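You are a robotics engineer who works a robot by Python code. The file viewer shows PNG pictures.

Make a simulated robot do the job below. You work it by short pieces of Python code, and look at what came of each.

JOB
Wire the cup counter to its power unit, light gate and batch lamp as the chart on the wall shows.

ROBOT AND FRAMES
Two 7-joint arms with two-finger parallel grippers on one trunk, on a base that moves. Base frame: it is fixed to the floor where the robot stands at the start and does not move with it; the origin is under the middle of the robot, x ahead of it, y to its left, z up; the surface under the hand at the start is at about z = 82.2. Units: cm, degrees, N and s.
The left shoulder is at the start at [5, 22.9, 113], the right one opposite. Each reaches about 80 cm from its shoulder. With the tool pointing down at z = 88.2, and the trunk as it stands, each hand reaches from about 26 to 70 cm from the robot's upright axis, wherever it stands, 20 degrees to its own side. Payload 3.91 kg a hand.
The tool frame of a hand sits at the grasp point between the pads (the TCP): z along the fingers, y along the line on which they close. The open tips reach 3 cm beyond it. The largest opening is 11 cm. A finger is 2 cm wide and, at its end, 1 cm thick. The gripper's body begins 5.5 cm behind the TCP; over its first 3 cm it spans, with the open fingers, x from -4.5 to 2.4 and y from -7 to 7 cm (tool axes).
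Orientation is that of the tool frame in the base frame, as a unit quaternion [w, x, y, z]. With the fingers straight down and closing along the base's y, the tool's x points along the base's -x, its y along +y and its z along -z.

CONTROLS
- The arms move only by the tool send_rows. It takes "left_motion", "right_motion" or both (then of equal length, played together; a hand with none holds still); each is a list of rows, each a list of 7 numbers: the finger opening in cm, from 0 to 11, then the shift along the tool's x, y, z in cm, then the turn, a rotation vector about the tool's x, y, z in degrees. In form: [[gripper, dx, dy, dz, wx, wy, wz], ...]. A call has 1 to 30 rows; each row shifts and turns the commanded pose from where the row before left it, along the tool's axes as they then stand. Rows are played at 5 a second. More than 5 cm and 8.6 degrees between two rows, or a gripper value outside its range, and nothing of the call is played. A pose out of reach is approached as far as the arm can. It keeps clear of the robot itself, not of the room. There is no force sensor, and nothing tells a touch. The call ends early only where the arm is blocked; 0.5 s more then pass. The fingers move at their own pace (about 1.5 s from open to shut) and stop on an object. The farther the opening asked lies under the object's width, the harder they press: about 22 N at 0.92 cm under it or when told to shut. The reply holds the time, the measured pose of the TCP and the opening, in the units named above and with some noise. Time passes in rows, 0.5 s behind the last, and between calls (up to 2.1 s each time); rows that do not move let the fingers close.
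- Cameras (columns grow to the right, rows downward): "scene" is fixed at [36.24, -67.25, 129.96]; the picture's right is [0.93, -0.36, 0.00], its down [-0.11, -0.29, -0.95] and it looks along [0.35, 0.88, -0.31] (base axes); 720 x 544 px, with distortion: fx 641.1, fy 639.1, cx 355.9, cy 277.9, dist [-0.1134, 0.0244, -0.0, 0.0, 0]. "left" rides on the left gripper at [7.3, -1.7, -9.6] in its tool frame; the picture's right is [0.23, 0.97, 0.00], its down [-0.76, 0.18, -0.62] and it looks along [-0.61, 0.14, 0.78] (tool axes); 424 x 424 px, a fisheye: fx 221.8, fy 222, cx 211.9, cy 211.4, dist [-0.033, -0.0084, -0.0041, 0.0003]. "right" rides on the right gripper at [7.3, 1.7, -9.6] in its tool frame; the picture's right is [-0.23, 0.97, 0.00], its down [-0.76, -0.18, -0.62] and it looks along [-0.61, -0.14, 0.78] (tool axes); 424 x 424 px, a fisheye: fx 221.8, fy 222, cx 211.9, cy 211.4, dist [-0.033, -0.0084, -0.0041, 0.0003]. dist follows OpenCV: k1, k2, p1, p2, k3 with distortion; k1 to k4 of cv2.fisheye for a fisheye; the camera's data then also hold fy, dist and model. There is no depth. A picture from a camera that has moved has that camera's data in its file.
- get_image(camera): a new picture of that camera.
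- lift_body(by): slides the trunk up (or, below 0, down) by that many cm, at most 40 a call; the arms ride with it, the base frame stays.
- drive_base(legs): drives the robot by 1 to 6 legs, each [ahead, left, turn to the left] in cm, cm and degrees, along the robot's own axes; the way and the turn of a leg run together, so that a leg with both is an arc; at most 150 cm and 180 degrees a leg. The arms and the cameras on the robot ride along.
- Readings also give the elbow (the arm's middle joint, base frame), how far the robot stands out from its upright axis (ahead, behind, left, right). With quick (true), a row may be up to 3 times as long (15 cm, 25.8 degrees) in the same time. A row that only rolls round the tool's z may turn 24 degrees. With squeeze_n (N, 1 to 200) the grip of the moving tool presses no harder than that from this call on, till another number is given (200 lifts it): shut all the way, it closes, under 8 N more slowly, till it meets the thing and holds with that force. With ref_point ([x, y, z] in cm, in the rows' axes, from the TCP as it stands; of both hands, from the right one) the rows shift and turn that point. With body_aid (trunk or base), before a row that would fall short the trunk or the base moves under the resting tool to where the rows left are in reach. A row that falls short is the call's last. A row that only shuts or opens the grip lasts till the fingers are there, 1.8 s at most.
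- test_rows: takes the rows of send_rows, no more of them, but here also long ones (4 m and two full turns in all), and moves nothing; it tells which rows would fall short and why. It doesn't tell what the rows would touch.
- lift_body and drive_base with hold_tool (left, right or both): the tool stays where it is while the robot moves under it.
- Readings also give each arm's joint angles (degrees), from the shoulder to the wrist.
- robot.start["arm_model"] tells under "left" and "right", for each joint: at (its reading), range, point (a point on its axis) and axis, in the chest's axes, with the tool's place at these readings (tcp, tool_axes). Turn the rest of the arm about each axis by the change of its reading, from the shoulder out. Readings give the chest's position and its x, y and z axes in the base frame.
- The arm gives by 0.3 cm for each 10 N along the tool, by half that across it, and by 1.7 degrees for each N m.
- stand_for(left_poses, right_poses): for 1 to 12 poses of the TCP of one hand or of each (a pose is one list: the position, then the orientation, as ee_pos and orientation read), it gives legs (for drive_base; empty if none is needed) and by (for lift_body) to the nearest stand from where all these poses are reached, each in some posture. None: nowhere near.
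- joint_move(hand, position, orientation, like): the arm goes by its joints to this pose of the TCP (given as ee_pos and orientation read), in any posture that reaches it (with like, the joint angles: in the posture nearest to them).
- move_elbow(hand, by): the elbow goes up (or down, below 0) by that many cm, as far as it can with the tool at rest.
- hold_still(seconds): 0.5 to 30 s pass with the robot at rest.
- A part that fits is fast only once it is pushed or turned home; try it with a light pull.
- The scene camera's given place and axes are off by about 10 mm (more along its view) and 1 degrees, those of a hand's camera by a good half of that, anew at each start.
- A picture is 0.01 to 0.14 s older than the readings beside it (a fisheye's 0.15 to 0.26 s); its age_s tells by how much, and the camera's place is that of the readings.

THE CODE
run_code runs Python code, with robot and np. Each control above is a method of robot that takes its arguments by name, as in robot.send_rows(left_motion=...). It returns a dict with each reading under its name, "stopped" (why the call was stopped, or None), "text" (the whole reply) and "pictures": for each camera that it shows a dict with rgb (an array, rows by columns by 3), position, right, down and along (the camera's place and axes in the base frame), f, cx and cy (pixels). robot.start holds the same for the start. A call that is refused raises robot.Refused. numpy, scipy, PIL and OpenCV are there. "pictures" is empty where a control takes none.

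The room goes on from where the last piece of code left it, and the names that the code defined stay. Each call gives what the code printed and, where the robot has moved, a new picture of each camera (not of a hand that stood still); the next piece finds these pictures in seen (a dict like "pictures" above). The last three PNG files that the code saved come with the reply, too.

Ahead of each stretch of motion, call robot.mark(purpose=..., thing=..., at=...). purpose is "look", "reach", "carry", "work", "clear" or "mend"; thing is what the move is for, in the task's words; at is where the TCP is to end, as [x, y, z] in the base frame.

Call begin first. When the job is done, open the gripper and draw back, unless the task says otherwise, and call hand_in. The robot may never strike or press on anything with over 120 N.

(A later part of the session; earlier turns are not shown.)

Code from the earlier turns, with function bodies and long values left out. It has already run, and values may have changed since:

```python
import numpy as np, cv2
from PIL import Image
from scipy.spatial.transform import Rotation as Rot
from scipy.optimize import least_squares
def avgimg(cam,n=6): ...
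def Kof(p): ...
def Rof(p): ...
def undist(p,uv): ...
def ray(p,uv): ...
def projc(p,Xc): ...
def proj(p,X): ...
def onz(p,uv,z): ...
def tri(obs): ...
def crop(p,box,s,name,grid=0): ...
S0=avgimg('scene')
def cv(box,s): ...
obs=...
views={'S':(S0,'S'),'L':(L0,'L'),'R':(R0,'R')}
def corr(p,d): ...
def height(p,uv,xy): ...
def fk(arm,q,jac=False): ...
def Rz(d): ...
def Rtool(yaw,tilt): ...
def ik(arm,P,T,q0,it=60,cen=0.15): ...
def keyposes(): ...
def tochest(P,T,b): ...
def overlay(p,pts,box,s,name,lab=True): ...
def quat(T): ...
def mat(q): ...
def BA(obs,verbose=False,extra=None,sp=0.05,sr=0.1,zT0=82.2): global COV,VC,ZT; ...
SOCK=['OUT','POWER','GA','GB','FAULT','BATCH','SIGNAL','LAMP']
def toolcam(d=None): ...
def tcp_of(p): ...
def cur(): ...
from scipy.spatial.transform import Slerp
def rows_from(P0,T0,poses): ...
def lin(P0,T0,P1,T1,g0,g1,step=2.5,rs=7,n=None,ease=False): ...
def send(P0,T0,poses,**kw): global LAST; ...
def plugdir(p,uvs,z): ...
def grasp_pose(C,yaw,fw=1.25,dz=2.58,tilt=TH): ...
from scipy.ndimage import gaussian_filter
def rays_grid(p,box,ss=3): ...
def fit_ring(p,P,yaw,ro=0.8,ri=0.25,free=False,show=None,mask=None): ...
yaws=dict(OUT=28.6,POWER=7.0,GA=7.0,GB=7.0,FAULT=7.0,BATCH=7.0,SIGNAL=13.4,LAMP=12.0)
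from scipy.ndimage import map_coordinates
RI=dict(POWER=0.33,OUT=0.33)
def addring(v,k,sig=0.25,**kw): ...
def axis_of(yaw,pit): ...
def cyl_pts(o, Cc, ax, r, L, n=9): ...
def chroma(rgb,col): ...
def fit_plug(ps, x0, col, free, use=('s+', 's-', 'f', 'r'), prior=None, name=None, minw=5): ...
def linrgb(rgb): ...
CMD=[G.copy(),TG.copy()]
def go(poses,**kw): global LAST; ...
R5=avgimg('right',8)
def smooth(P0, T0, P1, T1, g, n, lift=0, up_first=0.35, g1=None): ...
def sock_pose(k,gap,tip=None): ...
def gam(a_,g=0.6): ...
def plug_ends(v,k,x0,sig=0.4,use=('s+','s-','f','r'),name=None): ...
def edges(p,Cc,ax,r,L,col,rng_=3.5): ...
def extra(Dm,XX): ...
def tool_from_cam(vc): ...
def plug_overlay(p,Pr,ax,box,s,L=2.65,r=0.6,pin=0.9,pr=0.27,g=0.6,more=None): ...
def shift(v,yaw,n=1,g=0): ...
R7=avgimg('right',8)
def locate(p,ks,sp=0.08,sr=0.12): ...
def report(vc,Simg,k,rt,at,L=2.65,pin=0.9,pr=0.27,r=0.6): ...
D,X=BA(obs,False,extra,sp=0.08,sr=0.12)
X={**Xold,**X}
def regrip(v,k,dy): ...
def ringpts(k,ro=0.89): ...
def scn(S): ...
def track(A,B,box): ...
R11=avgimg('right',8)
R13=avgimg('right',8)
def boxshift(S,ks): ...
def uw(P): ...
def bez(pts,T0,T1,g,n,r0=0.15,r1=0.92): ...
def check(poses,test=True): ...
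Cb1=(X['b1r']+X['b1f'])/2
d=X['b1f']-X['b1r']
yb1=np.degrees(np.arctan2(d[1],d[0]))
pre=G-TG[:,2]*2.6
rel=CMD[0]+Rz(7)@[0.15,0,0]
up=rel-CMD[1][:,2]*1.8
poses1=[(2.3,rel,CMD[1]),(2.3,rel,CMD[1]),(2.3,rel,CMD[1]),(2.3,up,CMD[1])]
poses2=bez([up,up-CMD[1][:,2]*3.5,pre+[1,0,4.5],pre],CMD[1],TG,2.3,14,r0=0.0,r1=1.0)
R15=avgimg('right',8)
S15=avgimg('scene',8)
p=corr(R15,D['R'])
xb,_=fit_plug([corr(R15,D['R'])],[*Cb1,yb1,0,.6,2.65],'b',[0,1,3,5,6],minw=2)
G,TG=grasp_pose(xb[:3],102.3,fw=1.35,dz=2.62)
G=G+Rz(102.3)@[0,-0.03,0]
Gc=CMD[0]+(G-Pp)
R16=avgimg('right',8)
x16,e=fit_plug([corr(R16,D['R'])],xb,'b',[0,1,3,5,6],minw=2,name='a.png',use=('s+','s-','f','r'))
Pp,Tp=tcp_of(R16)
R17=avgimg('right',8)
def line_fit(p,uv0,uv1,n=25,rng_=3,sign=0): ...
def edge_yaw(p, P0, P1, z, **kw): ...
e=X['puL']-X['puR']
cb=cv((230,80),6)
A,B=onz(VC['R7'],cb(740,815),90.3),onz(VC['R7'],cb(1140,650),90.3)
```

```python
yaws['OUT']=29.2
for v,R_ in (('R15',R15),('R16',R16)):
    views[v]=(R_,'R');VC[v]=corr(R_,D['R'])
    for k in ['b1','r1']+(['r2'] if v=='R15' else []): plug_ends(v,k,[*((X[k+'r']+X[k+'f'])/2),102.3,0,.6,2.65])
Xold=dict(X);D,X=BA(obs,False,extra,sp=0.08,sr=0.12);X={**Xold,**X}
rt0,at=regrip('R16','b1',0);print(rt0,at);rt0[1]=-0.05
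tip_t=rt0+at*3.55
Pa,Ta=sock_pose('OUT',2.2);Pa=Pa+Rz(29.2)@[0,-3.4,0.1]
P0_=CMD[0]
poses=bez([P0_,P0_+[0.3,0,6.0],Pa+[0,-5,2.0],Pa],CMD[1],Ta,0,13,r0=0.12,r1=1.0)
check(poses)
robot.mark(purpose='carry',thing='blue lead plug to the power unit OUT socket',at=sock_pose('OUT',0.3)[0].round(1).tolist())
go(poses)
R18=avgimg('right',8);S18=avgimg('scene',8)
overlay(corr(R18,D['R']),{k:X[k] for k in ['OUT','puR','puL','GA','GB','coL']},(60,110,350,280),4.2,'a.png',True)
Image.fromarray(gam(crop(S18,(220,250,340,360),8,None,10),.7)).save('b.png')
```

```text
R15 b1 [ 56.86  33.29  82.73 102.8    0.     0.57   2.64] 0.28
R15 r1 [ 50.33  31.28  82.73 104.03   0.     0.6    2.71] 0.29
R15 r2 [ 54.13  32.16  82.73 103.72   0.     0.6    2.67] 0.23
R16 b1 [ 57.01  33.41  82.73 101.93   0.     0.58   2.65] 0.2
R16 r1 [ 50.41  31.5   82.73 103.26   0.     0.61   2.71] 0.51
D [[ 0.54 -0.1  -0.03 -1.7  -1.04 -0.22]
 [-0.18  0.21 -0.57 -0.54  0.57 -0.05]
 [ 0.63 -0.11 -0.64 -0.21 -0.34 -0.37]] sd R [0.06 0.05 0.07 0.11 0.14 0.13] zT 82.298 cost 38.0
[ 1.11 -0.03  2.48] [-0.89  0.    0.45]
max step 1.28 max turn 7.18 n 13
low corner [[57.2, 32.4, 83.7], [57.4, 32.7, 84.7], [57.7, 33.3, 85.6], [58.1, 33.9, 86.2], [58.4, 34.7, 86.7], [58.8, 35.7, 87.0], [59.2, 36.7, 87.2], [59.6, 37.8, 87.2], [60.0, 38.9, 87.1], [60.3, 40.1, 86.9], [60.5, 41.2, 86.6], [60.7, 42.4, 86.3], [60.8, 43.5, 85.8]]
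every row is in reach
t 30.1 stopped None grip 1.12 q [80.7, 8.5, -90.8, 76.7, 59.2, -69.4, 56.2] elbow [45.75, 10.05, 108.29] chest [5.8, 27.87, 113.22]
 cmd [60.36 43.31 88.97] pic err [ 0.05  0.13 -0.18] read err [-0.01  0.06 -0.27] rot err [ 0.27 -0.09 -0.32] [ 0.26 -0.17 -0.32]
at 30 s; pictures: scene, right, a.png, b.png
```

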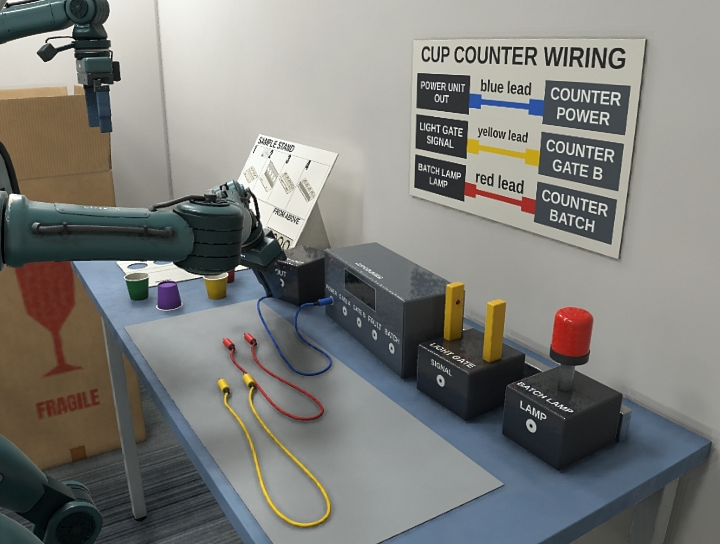

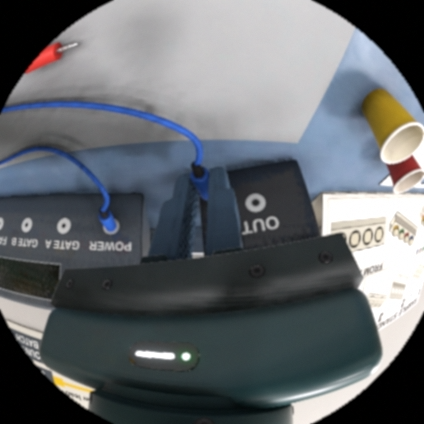

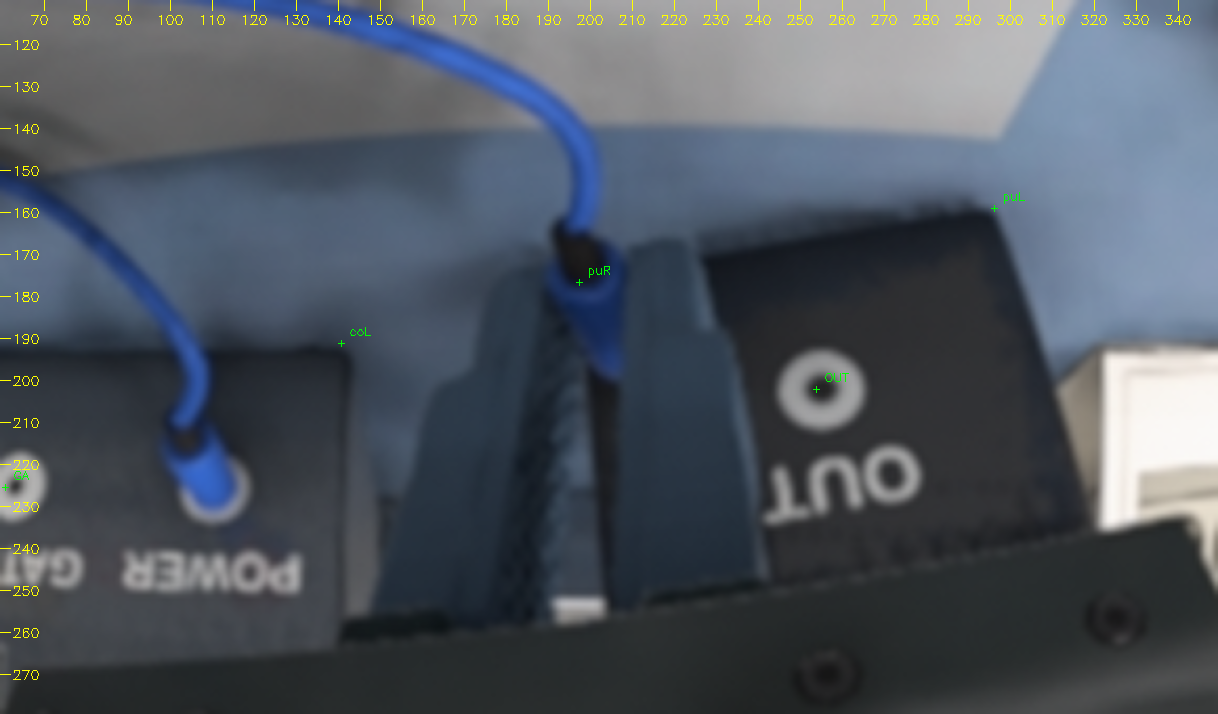

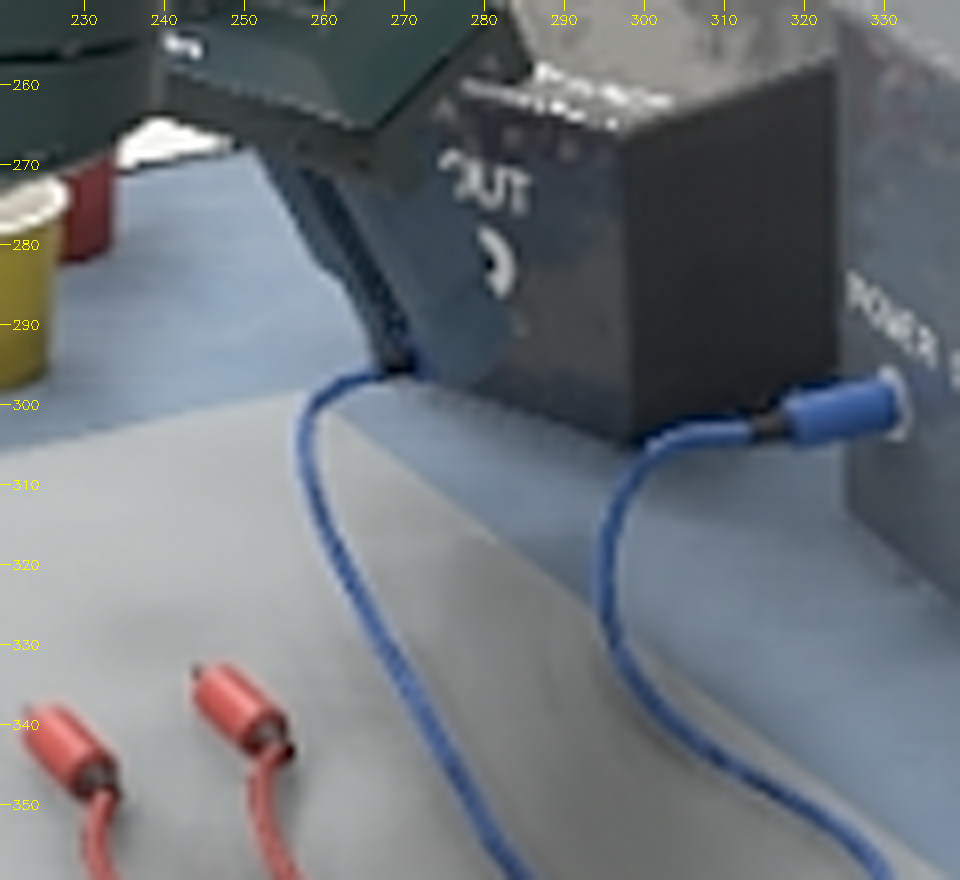

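```python
views['R18']=(R18,'R');VC['R18']=corr(R18,D['R'])
addring('R18','OUT')
cb=cv((60,110),4.2)
obs['mat1']['R18']=cb(1001,139)+(0.7,)
CS=['GA','GB','FAULT','BATCH']
for k in CS:
    X[k+'2']=X[k].copy();yaws[k+'2']=6.3;obs[k+'2']={};SOCK.append(k+'2')
    uv,x,e=fit_ring(scn(S15),X[k],6.3,ro=0.89);obs[k+'2']['S']=(uv[0],uv[1],0.25)
for v,ks in dict(R15=['GA2'],R16=['GA2'],R18=['GA2','GB2']).items():
    for k in ks: addring(v,k)
def rigid2d(A,B):
    a0=A.mean(0);b0=B.mean(0);a_=A-a0;b_=B-b0
    th=np.arctan2((a_[:,0]*b_[:,1]-a_[:,1]*b_[:,0]).sum(),(a_[:,:2]*b_[:,:2]).sum());R=Rz(np.degrees(th));b0=b0.copy();b0[2]=a0[2]
    return (lambda P:(P-a0)@R.T+b0),np.degrees(th)
_extra=extra
def extra(Dm,XX):
    r=_extra(Dm,XX)
    if XX is None: return r
    A=np.array([XX[k] for k in CS]);B=np.array([XX[k+'2'] for k in CS]);f,th=rigid2d(A,B)
    return np.r_[r,(f(A)-B).ravel()/.01]
Xold=dict(X);D,X=BA(obs,False,extra,sp=0.08,sr=0.12);X={**Xold,**X}
f,th=rigid2d(np.array([X[k] for k in CS]),np.array([X[k+'2'] for k in CS]));X['POWER2']=f(X['POWER']);print(th,{k:X[k+'2']-X[k] for k in CS+['POWER']})
print({k:np.round(proj(VC['R18'],X[k])[0]-o['R18'][:2],2) for k,o in obs.items() if 'R18' in o})
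rt0,at=regrip('R16','b1',0);rt0[1]=-0.05
P,T=tool_from_cam(VC['R18']);rel=Rz(29.2).T@(P+T@(rt0+at*3.55)-X['OUT']);print(P-CMD[0],rel,Rz(29.2).T@T@at)
print(fit_ring(VC['R18'],X['OUT'],29.2,free=True,ro=.89,ri=.33))
e=X['puL']-X['puR'];print(edge_yaw(VC['R18'],X['puR']+e*.4,X['puR']+e*.92,82.32,rng_=2.5))
Image.fromarray(np.hstack([plug_overlay(VC['R18'],P+T@rt0,T@at,(180,155,225,215),12),gam(crop(R7,(180,155,225,215),12,None,10))])).save('a.png')
```

```text
R18 OUT [255.19 202.25] [0.11 0.04 1.03] 3.6
R15 GA2 [ 35.89 209.18] [ 0.2   0.04 -1.01] 4.2
R16 GA2 [ 19.12 229.7 ] [-0.03  0.03  0.98] 4.7
R18 GA2 [ 63.24 225.3 ] [ 0.33 -0.01 -0.03] 8.1
R18 GB2 [ 26.23 224.6 ] [ 0.28 -0.05 -0.92] 2.4
D [[ 0.62 -0.09 -0.04 -1.69 -1.1  -0.25]
 [-0.16  0.19 -0.59 -0.54  0.61 -0.09]
 [ 0.64 -0.11 -0.64 -0.2  -0.31 -0.45]] sd R [0.06 0.05 0.07 0.11 0.14 0.13] zT 82.285 cost 44.6
-0.5674952308405903 {'GA': array([ 0.2 ,  0.15, -0.  ]), 'GB': array([ 0.14,  0.14, -0.  ]), 'FAULT': array([ 0.09,  0.14, -0.  ]), 'BATCH': array([0.03, 0.13, 0.  ]), 'POWER': array([0.25, 0.16, 0.  ])}
{'OUT': array([-0.05, -0.13]), 'mat1': array([0.1, 0.1]), 'GA2': array([-0.08,  0.07]), 'GB2': array([0.11, 0.06])}
[ 0.08  0.09 -0.19] [-2.1  -3.44 -0.07] [ 1.   -0.    0.01]
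((np.float64(255.19535656086498), np.float64(202.28034842256346)), array([0.  , 0.02, 1.05, 0.87, 0.33]), np.float64(2.873035191301418))
(np.float64(121.52292772400307), np.float64(0.18282118647251702), array([63.09, 50.63, 82.32]))
at 30 s; pictures: a.png
```

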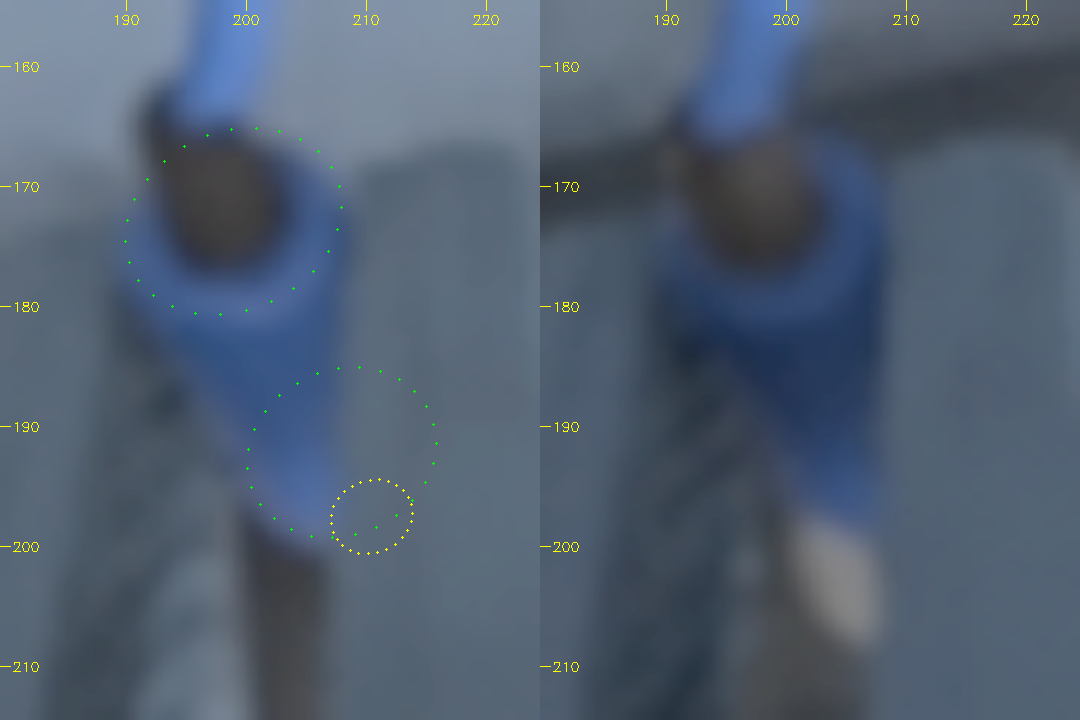

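```python
def curve_in(v,yaw,n=4):
    P0_=CMD[0];R=Rz(yaw);P1=P0_+R@np.array(v,float)
    return bez([P0_,P0_+R@[v[0]*0.15,v[1]*.7,v[2]],P1-R@[v[0]*.45,0,0],P1],CMD[1],CMD[1],0,n)
go(curve_in([1.75,3.42,0.04],29.2,5))
R19=avgimg('right',8);S19=avgimg('scene',8)
def locate2(p,ks,pts={},sp=0.08,sr=0.12,base=None):
    vc=corr(p,D['R']);uv={}
    for it in range(2):
        for k in ks: uv[k]=fit_ring(vc,X[k],yaws[k],ro=0.89,ri=RI.get(k,0.25))[0]
        al=list(ks)+list(pts);U_=np.array([uv[k] for k in ks]+[pts[k] for k in pts]);sg=np.array([.2]*len(ks)+[.5]*len(pts))[:,None]
        f=lambda e:np.r_[((proj(corr(p,D['R']+e),np.array([X[k] for k in al]))-U_)/sg).ravel(),e[:3]/sp,e[3:]/sr]
        s=least_squares(f,np.zeros(6));vc=corr(p,D['R']+s.x)
    print('view offset',s.x,'res',s.fun[:-6])
    return vc
v19=locate2(R19,['GA2'])
report(v19,S19,'OUT',rt0,at)
P,T=tool_from_cam(v19)
Image.fromarray(plug_overlay(v19,P+T@rt0,T@at,(135,130,305,260),7,more=ringpts('OUT')+[X['puR'],X['puL'],X['mat1']])).save('a.png')
```

```text
t 31.5 stopped None grip 1.12 q [80.4, 1.0, -90.0, 68.0, 59.4, -69.3, 54.5] elbow [45.12, 13.72, 107.96] chest [5.79, 27.88, 113.22]
 cmd [60.22 47.15 89.01] pic err [ 0.02  0.04 -0.1 ] read err [ 0.03 -0.08 -0.18] rot err [ 0.15 -0.08 -0.2 ] [ 0.18 -0.08 -0.1 ]
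view offset [-0.07 -0.07 -0.06  0.04 -0.1   0.06] res [-0.38 -0.22]
tool-cmd [-0.05 -0.06 -0.15] tip rel socket [-0.54 -0.09 -0.  ] axis [ 1.   -0.01  0.  ]
at 32 s; pictures: scene, right, b.png, a.png
```

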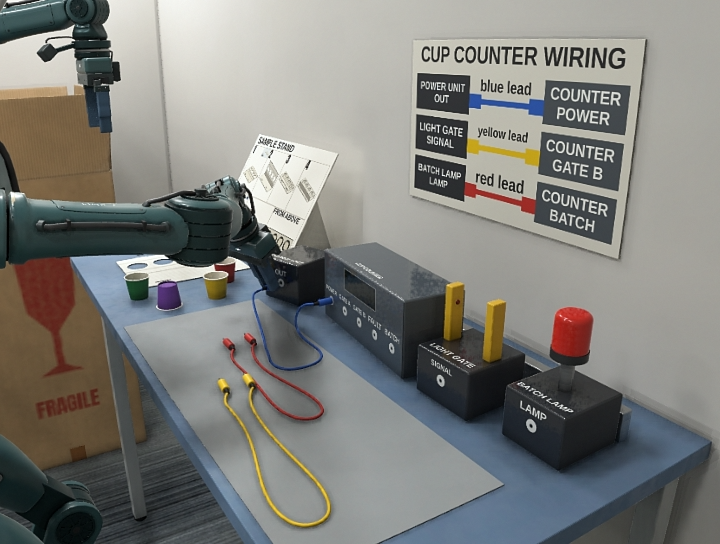

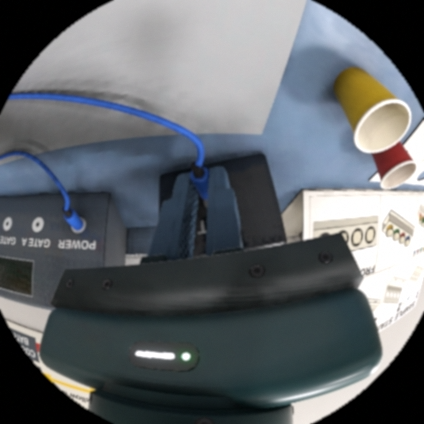

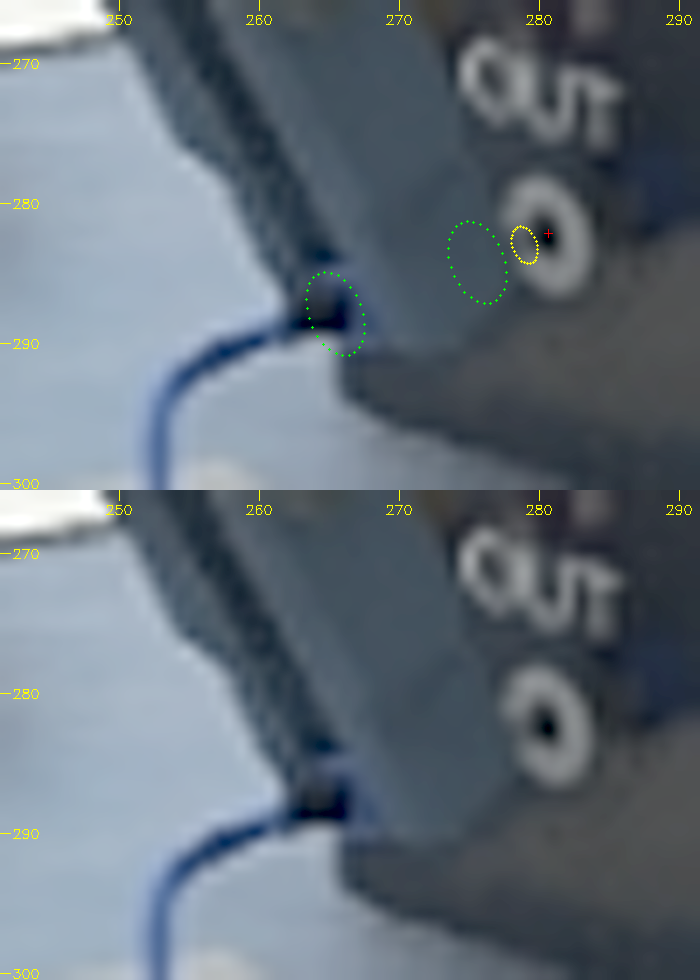

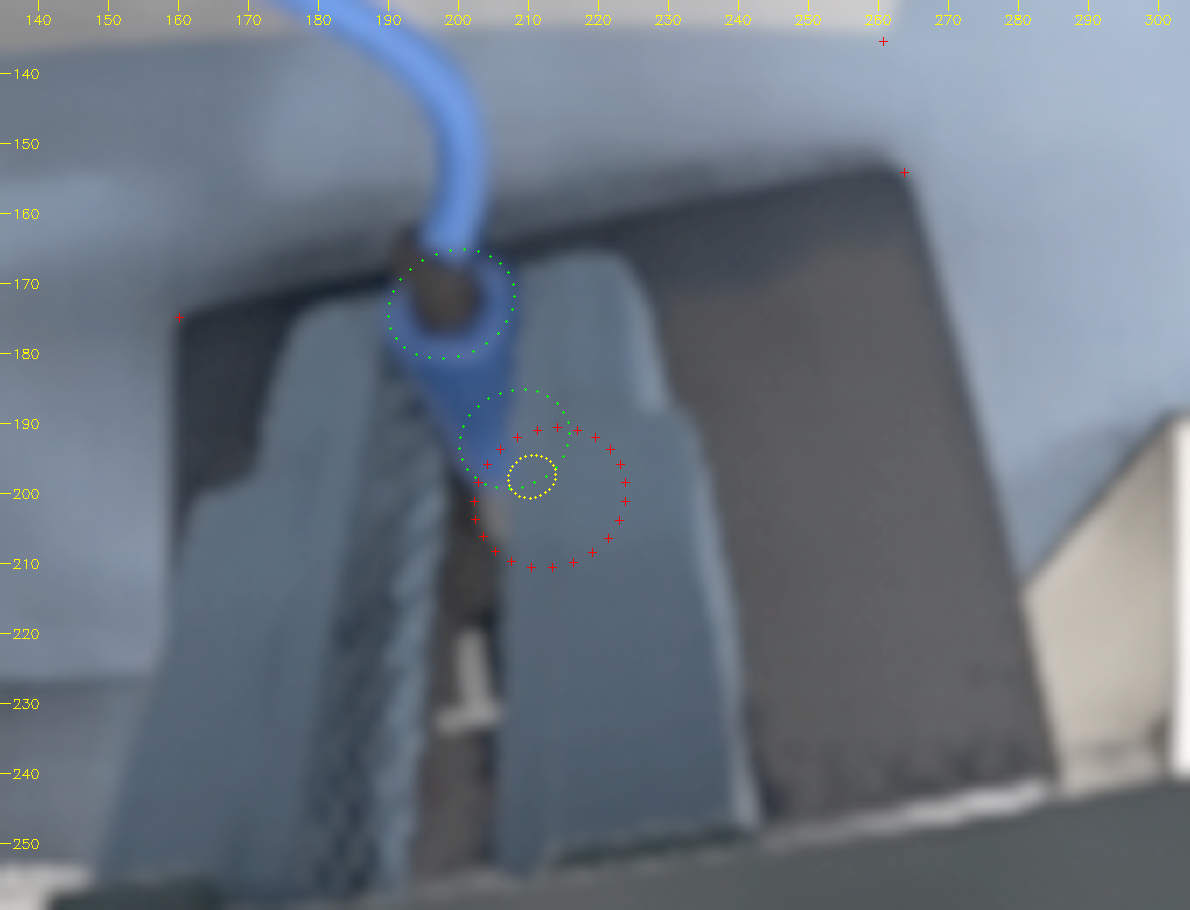

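```python
def onface(p,uv,k):
    o,d=ray(p,uv);n=axis_of(yaws[k],0);return Rz(yaws[k]).T@(o+d*((X[k]-o)@n)/(d@n)-X[k])
def fpt(k,l,h): return X[k]+Rz(yaws[k])@[0,l,h]
def side_edge(p,k,l,h0,h1,rng_=3):
    u=proj(p,np.array([fpt(k,l,h0),fpt(k,l,h1)]));Q=np.array([onface(p,q,k) for q in line_fit(p,u[0],u[1],n=12,rng_=rng_)])
    return round(float(np.median(Q[:,1])),3),round(float(Q[:,1].std()),3)
print('R18',side_edge(VC['R18'],'OUT',4.9,-3,-1),side_edge(VC['R18'],'OUT',-4.9,0.3,2.5,2))
print('R19',side_edge(v19,'OUT',4.9,-3,-1),side_edge(v19,'OUT',-4.9,-3.3,-1.3))
def ortho(p,k,l0,l1,h0,h1,res=0.025):
    ll,hh=np.meshgrid(np.arange(l1,l0,-res),np.arange(h1,h0,-res));Pw=X[k]+np.outer(ll.ravel(),Rz(yaws[k])@[0,1,0])+np.outer(hh.ravel(),[0,0,1])
    u=proj(p,Pw);return map_coordinates(p['rgb'].astype(float).mean(2),[u[:,1],u[:,0]],order=3).reshape(ll.shape)
def face_offset(pA,pB,k,l0,l1,h0,h1):
    A=ortho(pA,k,l0,l1,h0,h1);A=(A-A.mean())/A.std()
    def f(s):
        B=ortho(pB,k,l0+s[0],l1+s[0],h0+s[1],h1+s[1])[:A.shape[0],:A.shape[1]]
        A_=A[:B.shape[0],:B.shape[1]];B=(B-B.mean())/B.std();return 1-(A_*B).mean()
    from scipy.optimize import minimize
    s=minimize(f,[0,0],method='Nelder-Mead',options=dict(initial_simplex=[[0,0],[.1,0],[0,.1]],xatol=.003,fatol=1e-5));return s.x,s.fun
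ims=[ortho(p,'OUT',-3,3,-1.5,4) for p in (VC['R18'],v19)]
Image.fromarray(cv2.resize(gam(np.hstack(ims).clip(0,255)),None,fx=2.4,fy=2.4)).save('a.png')
print(face_offset(VC['R18'],v19,'OUT',-1.5,-0.95,1.5,3.1))
```

```text
R18 (4.793, 0.009) (-4.847, 0.007)
R19 (4.999, 0.005) (-4.75, 0.006)
(array([0.04, 0.  ]), np.float64(0.0316089978116737))
at 32 s; pictures: a.png
```

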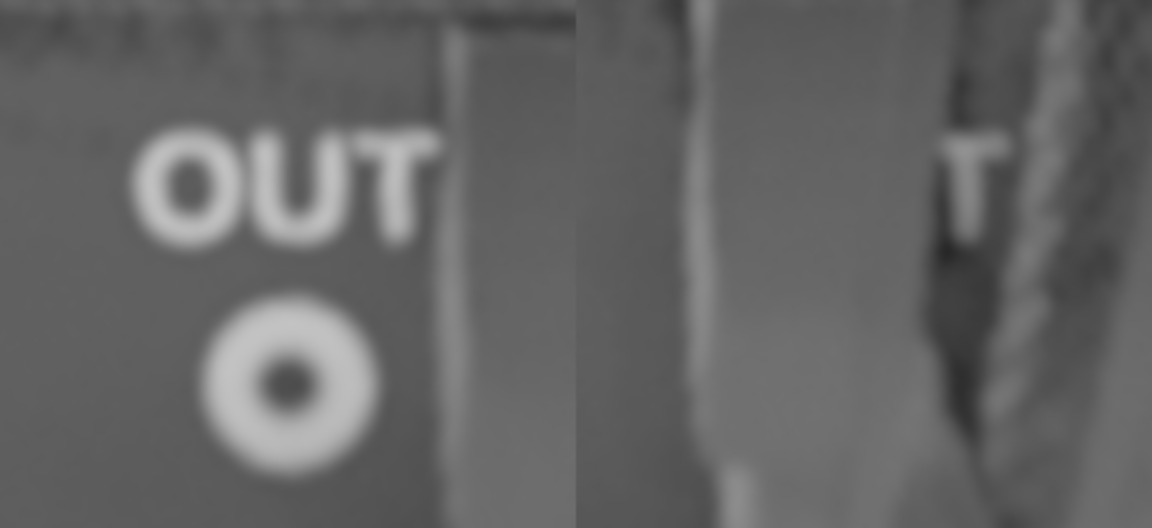

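```python
robot.mark(purpose='work',thing='push the blue plug into the power unit OUT socket',at=(CMD[0]+Rz(29.2)@[2.0,.11,0]).round(1).tolist())
p1=CMD[0]+Rz(29.2)@[0.25,0.11,-0.02]
go([(0,p1,CMD[1])]+[(0,p1+Rz(29.2)@[d,0,0],CMD[1]) for d in (0.25,0.5,0.8,1.1,1.35)])
R20=avgimg('right',8);S20=avgimg('scene',8)
def pu_state(R_,S_):
    vc=corr(R_,D['R']);P,T=tool_from_cam(vc);tip=P+T@(rt0+at*3.55);print('tip rel old socket',Rz(29.2).T@(tip-X['OUT']))
    Image.fromarray(np.hstack([gam(crop(q,(245,245,335,310),7,None,10),.7) for q in (S19,S_)])).save('b.png')
    Image.fromarray(np.hstack([gam(crop(q,(150,140,295,255),4.5,None,10)) for q in (R19,R_)])).save('a.png')
pu_state(R20,S20)
print('box corner shift px',track(S19,S20,(290,294,306,308)),'per cm',proj(VC['S'],X['puR']+axis_of(29.2,0))-proj(VC['S'],X['puR']))
```

```text
t 33.1 stopped None grip 1.12 q [80.4, -1.7, -89.2, 62.0, 60.8, -68.9, 50.9] elbow [44.65, 14.93, 107.78] chest [5.75, 27.84, 113.21]
 cmd [61.56 48.03 88.99] pic err [-0.25 -0.04 -0.02] read err [-0.19 -0.28 -0.09] rot err [-0.35  0.69 -0.21] [-0.4   0.52 -0.32]
tip rel old socket [0.85 0.14 0.05]
box corner shift px [-0.09  0.13  1.05] per cm [[ 3.62 -1.47]]
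at 33 s; pictures: scene, right, b.png, a.png
```

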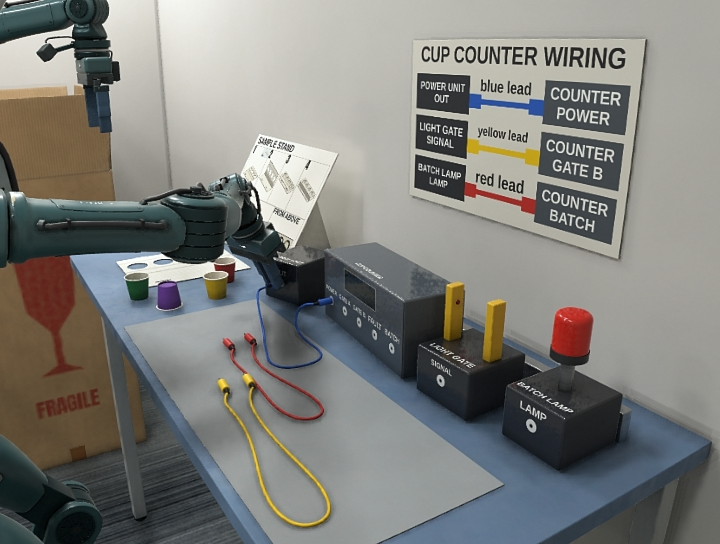

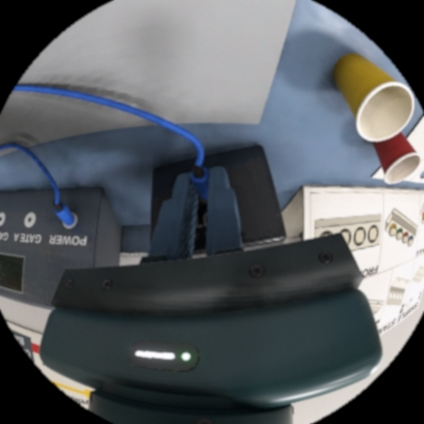

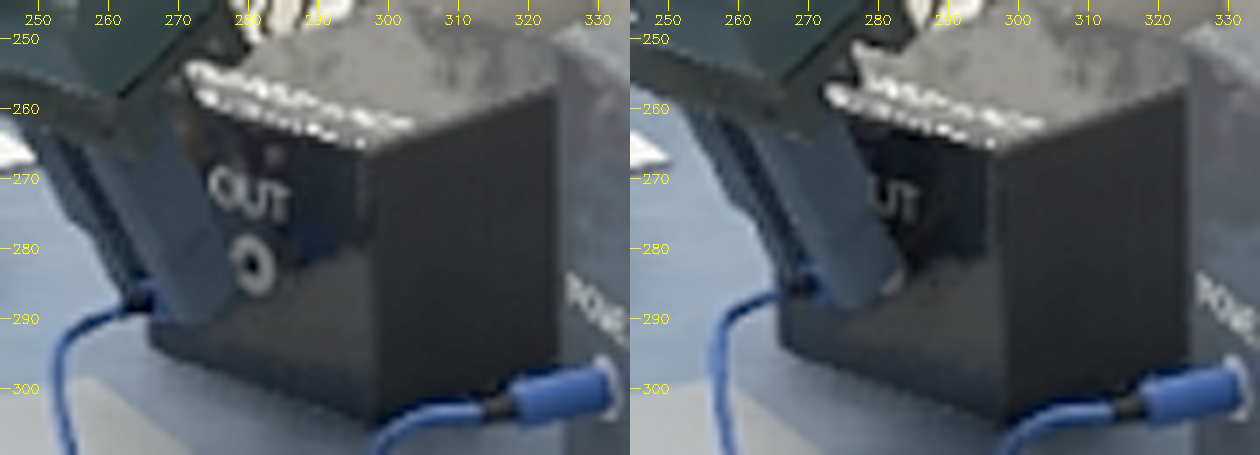

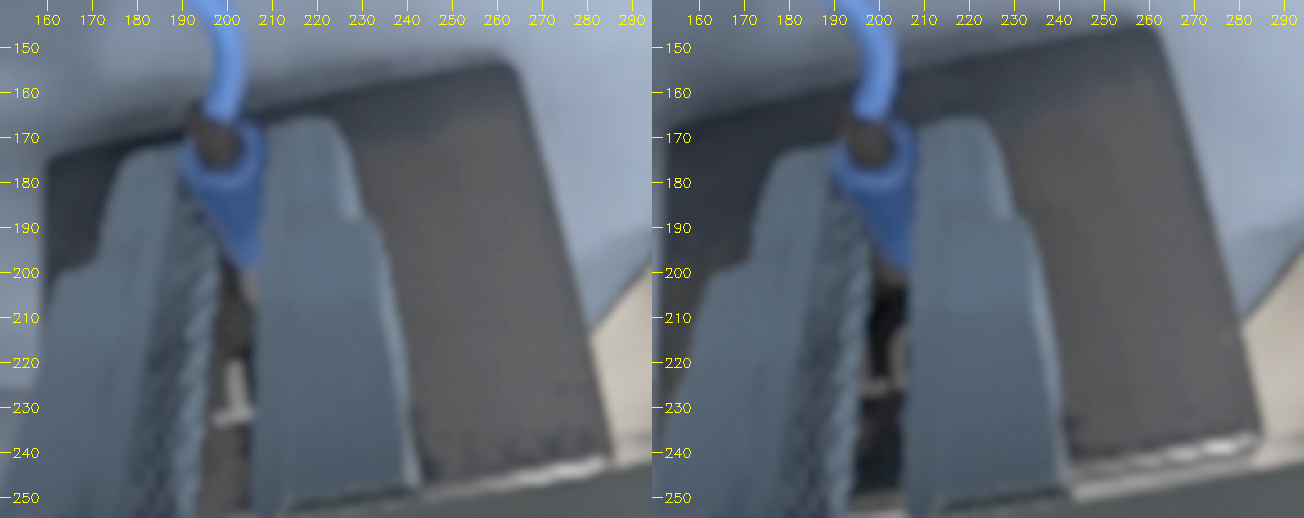

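```python
go(shift([0.55,0,0.0],29.2,2))
R21=avgimg('right',8);S21=avgimg('scene',8)
pu_state(R21,S21)
print('box corner shift px',track(S19,S21,(290,294,306,308)))
def boxdist(p,k,hw,hs=((-3,-1),(-3.3,-1.3))):
    vc=corr(p,D['R']);return side_edge(vc,k,hw,*hs[0]),side_edge(vc,k,-hw,*hs[1])
for q in (R20,R21): print(boxdist(q,'OUT',4.9))
print('edges px',track(R20,R21,(250,138,272,160)),track(R20,R21,(146,158,166,178)))
print('GA',[fit_ring(corr(q,D['R']),X['GA2'],6.3,ro=.89)[0] for q in (R19,R20,R21)])
```

```text
t 33.9 stopped None grip 1.12 q [80.3, -2.5, -88.9, 60.3, 61.3, -68.8, 49.7] elbow [44.58, 15.78, 108.17] chest [5.72, 27.87, 113.1]
 cmd [62.04 48.3  88.99] pic err [-0.45 -0.18 -0.07] read err [-0.48 -0.11 -0.06] rot err [-0.37  0.87 -0.15] [-0.32  0.88 -0.04]
tip rel old socket [ 1.15  0.12 -0.01]
box corner shift px [ 0.16 -0.05  1.05]
((5.026, 0.006), (-4.608, 0.005))
((4.992, 0.005), (-4.613, 0.005))
edges px [ 0.03 -1.65  1.01] [-1.44 -0.7   1.04]
GA [(np.float64(37.2561374498236), np.float64(224.20188398481878)), (np.float64(29.368598936836122), np.float64(219.40645265414818)), (np.float64(27.077776238149113), np.float64(218.40088520608037))]
at 34 s; pictures: scene, b.png, a.png
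```

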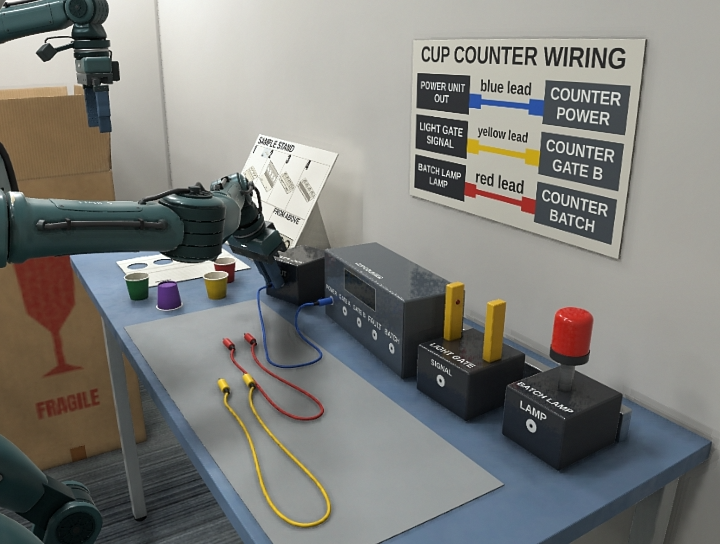

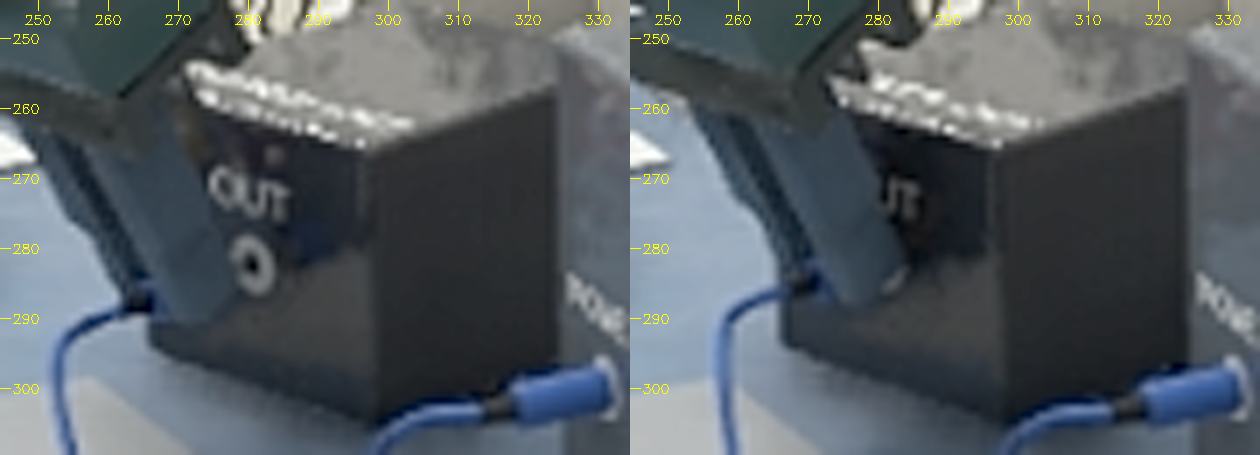

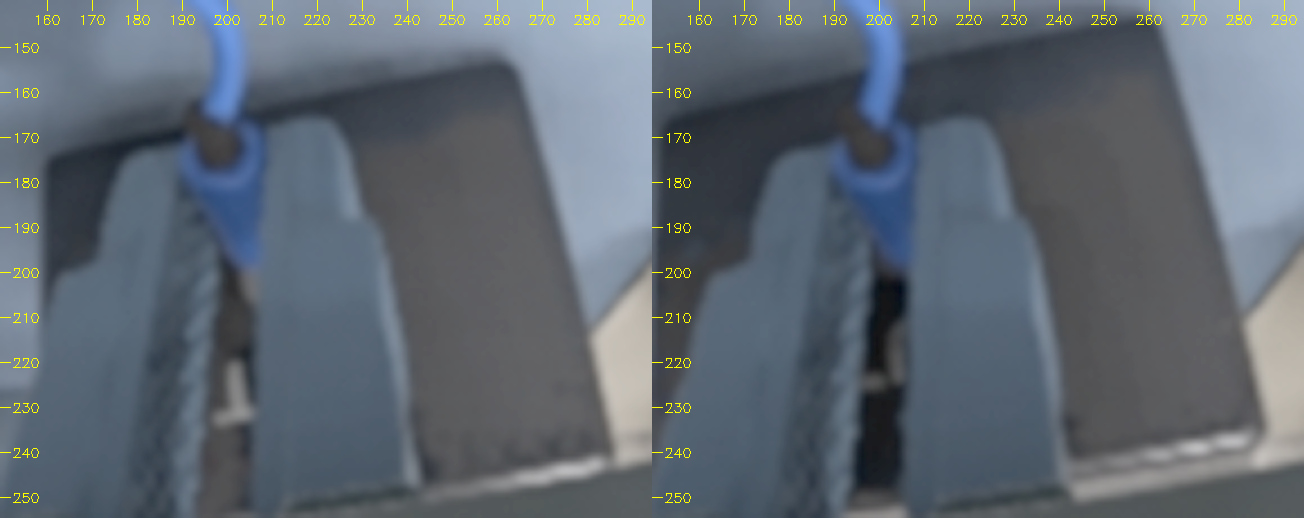

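```python
Image.fromarray(np.hstack([gam(crop(q,(188,180,216,232),12,None,10),.5) for q in (R11,R13,R20,R21)])).save('a.png')
v20=locate2(R20,['GA2']);v21=locate2(R21,['GA2'])
for vv in (v19,v20,v21):
    P,T=tool_from_cam(vv);print(Rz(29.2).T@(P+T@(rt0+at*3.55)-X['OUT']),side_edge(vv,'OUT',4.9,-3,-1),side_edge(vv,'OUT',-4.8,-3.3,-1.3))
for b in [(290,294,306,308),(292,261,304,270),(262,290,272,298)]: print(track(S19,S20,b),track(S19,S21,b))
```

```text
view offset [-0.09 -0.07 -0.1   0.04 -0.14  0.06] res [-0.58 -0.22]
view offset [-0.08 -0.03 -0.09  0.02 -0.12  0.03] res [-0.5 -0.1]
[-0.54 -0.09 -0.  ] (4.999, 0.005) (-4.75, 0.004)
[0.7  0.04 0.01] (4.953, 0.006) (-4.757, 0.009)
[ 1.03  0.03 -0.02] (4.923, 0.006) (-4.735, 0.006)
[-0.09  0.13  1.05] [ 0.16 -0.05  1.05]
[ 0.05 -0.03  1.01] [-0.09 -0.29  1.03]
[-0.02  0.02  1.01] [ 0.28 -0.46  1.01]
at 34 s; pictures: a.png
```

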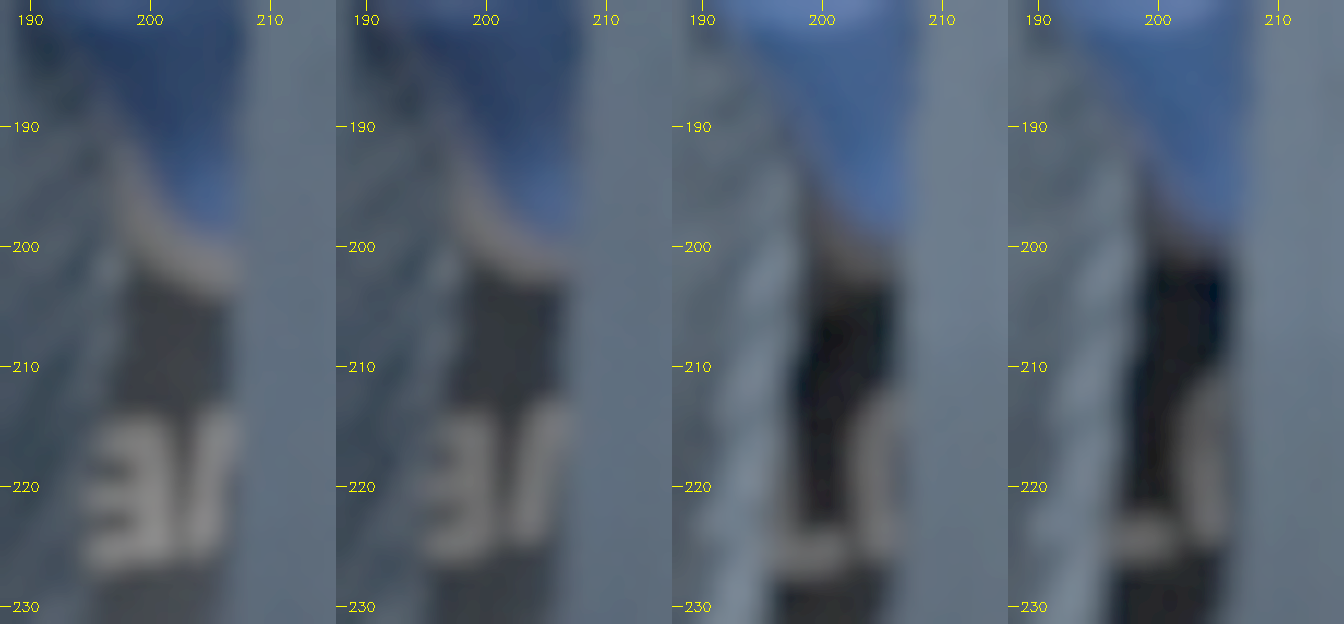

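```python
robot.mark(purpose='work',thing='light pull on the blue plug in OUT',at=(CMD[0]+Rz(29.2)@[-.8,0,0]).round(1).tolist())
go(shift([-0.8,0.0,0.0],29.2,3))
R22=avgimg('right',8);S22=avgimg('scene',8)
Image.fromarray(np.hstack([gam(crop(q,(188,180,216,232),12,None,10),.5) for q in (R20,R21,R22)])).save('a.png')
print('edges px',track(R21,R22,(250,138,272,160)),track(R21,R22,(146,158,166,178)),track(R21,R22,(194,208,206,228)))
Sy=scn(S22)
for k in ['y1','y2']:
    print(k,fit_plug([VC['R2']],[*(X[k][:2]+[0.05,0.1]),82.76,96,0,.65,2.9],'y',[0,1,3,5,6],minw=2,name=k+'.png'))
print(track(S0,S22,(212,372,260,396)))
```

```text
t 34.7 stopped None grip 1.12 q [80.2, -1.4, -89.1, 62.6, 59.9, -68.1, 51.3] elbow [44.54, 15.09, 107.79] chest [5.85, 27.98, 113.25]
 cmd [61.34 47.91 88.99] pic err [ 0.17  0.12 -0.25] read err [ 0.17  0.16 -0.22] rot err [ 0.38 -0.03  0.03] [ 0.38 -0.05  0.09]
edges px [-0.18  0.08  0.97] [-0.55 -0.18  0.95] [0.02 0.28 0.96]
y1 (array([47.17, 17.36, 82.76, 95.8 ,  0.  ,  0.72,  2.77]), np.float64(0.3258069231060695))
y2 (array([51.06, 17.74, 82.76, 96.52,  0.  ,  0.72,  2.72]), np.float64(0.3760102033890538))
[-0.01 -0.02  0.98]
at 35 s; pictures: scene, a.png, y1.png, y2.png
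```

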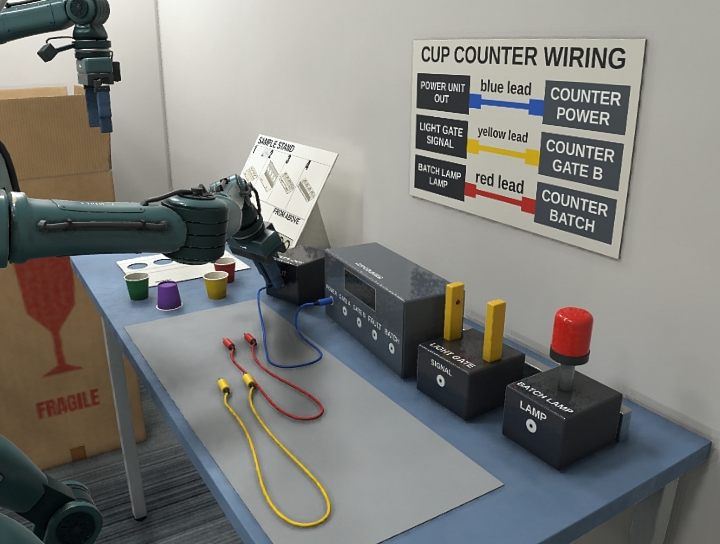

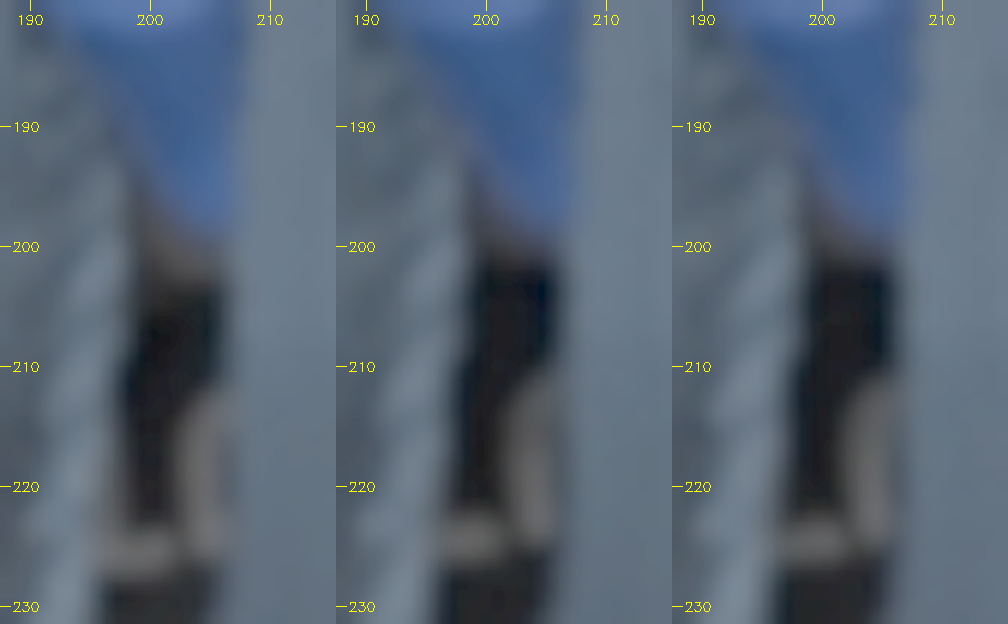

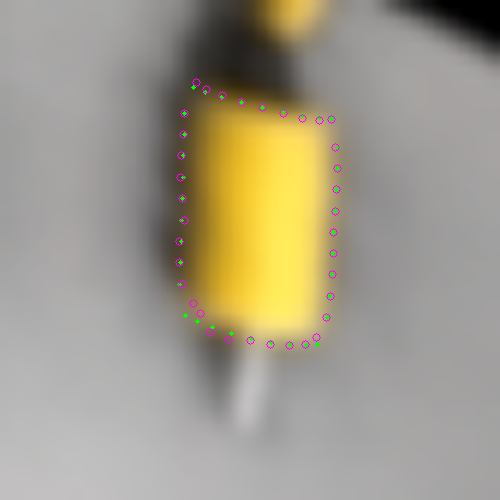

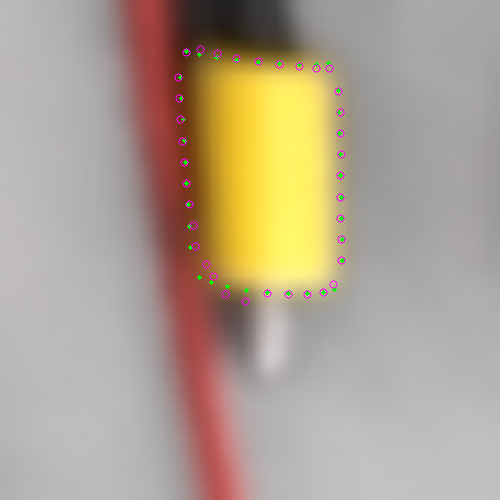

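```python
def release(yaw,fwd,g,what):
    rel=CMD[0]+Rz(yaw)@[fwd,0,0];up=rel-CMD[1][:,2]*1.8
    robot.mark(purpose='clear',thing=what,at=up.round(1).tolist())
    return [(g,rel,CMD[1])]*3+[(g,up,CMD[1])],up
Cy2=np.array([51.06,17.74,82.8])
G,TG=grasp_pose(Cy2,96.3,fw=1.4,dz=2.6)
pre=G-TG[:,2]*2.9+[0,0,0.1]
poses1,up=release(29.2,0.15,2.4,'blue plug in OUT')
poses2=bez([up,up-CMD[1][:,2]*6,pre+[1,3,6.5],pre],CMD[1],TG,2.4,17,r0=0.05,r1=0.9)
check(poses1+poses2)
go(poses1)
robot.mark(purpose='reach',thing='yellow lead plug',at=G.round(1).tolist())
go(poses2)
R23=avgimg('right',8);S23=avgimg('scene',8)
p=corr(R23,D['R'])
for k,c0 in dict(y1=[47.17,17.36],y2=[51.06,17.74]).items(): print(fit_plug([p],[*c0,82.8,96,0,.68,2.75],'y',[0,1,3,5,6],minw=2))
Image.fromarray(gam(crop(R23,(140,70,290,230),7,None,10),.8)).save('a.png')
Image.fromarray(gam(crop(S23,(240,250,350,340),9,None,10),.7)).save('b.png')
```

```text
max step 2.77 max turn 5.22 n 21
low corner [[61.9, 48.2, 85.9], [61.9, 48.2, 85.9], [61.9, 48.2, 85.9], [61.2, 47.8, 87.5], [60.7, 47.3, 88.3], [60.2, 46.3, 89.1], [59.6, 44.9, 89.7], [58.9, 43.2, 90.1], [58.3, 41.1, 90.5], [57.5, 38.8, 90.7], [56.8, 36.3, 90.8], [56.1, 33.7, 90.7], [55.4, 31.0, 90.6], [54.7, 28.4, 90.3], [54.0, 25.8, 89.8], [53.4, 23.4, 89.3], [52.8, 21.1, 88.7], [52.3, 19.2, 87.9], [51.9, 17.5, 87.0], [51.5, 16.3, 86.1], [51.3, 15.5, 85.0]]
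every row is in reach
t 36.0 stopped None grip 2.42 q [83.1, 0.2, -89.7, 66.3, 62.2, -69.8, 52.9] elbow [45.12, 14.26, 109.07] chest [5.88, 27.9, 112.62]
 cmd [60.76 47.58 90.6 ] pic err [0.22 0.04 0.09] read err [0.25 0.03 0.02] rot err [ 0.38 -0.12  0.05] [ 0.52 -0.13  0.11]
t 39.8 stopped None grip 2.42 q [72.6, 65.3, -84.0, 110.7, 98.8, -62.7, -44.8] elbow [34.64, -17.81, 108.66] chest [5.84, 27.88, 112.89]
 cmd [51.36 15.04 88.08] pic err [ 0.11  0.07 -0.23] read err [ 0.1   0.08 -0.14] rot err [ 0.41 -0.01 -0.14] [ 0.46 -0.02 -0.22]
(array([47.31, 16.81, 82.8 , 95.86,  0.  ,  0.61,  2.78]), np.float64(0.6397798875196723))
(array([51.17, 17.21, 82.8 , 97.57,  0.  ,  0.67,  2.75]), np.float64(0.6617196848860656))
at 40 s; pictures: scene, right, a.png, b.png
```

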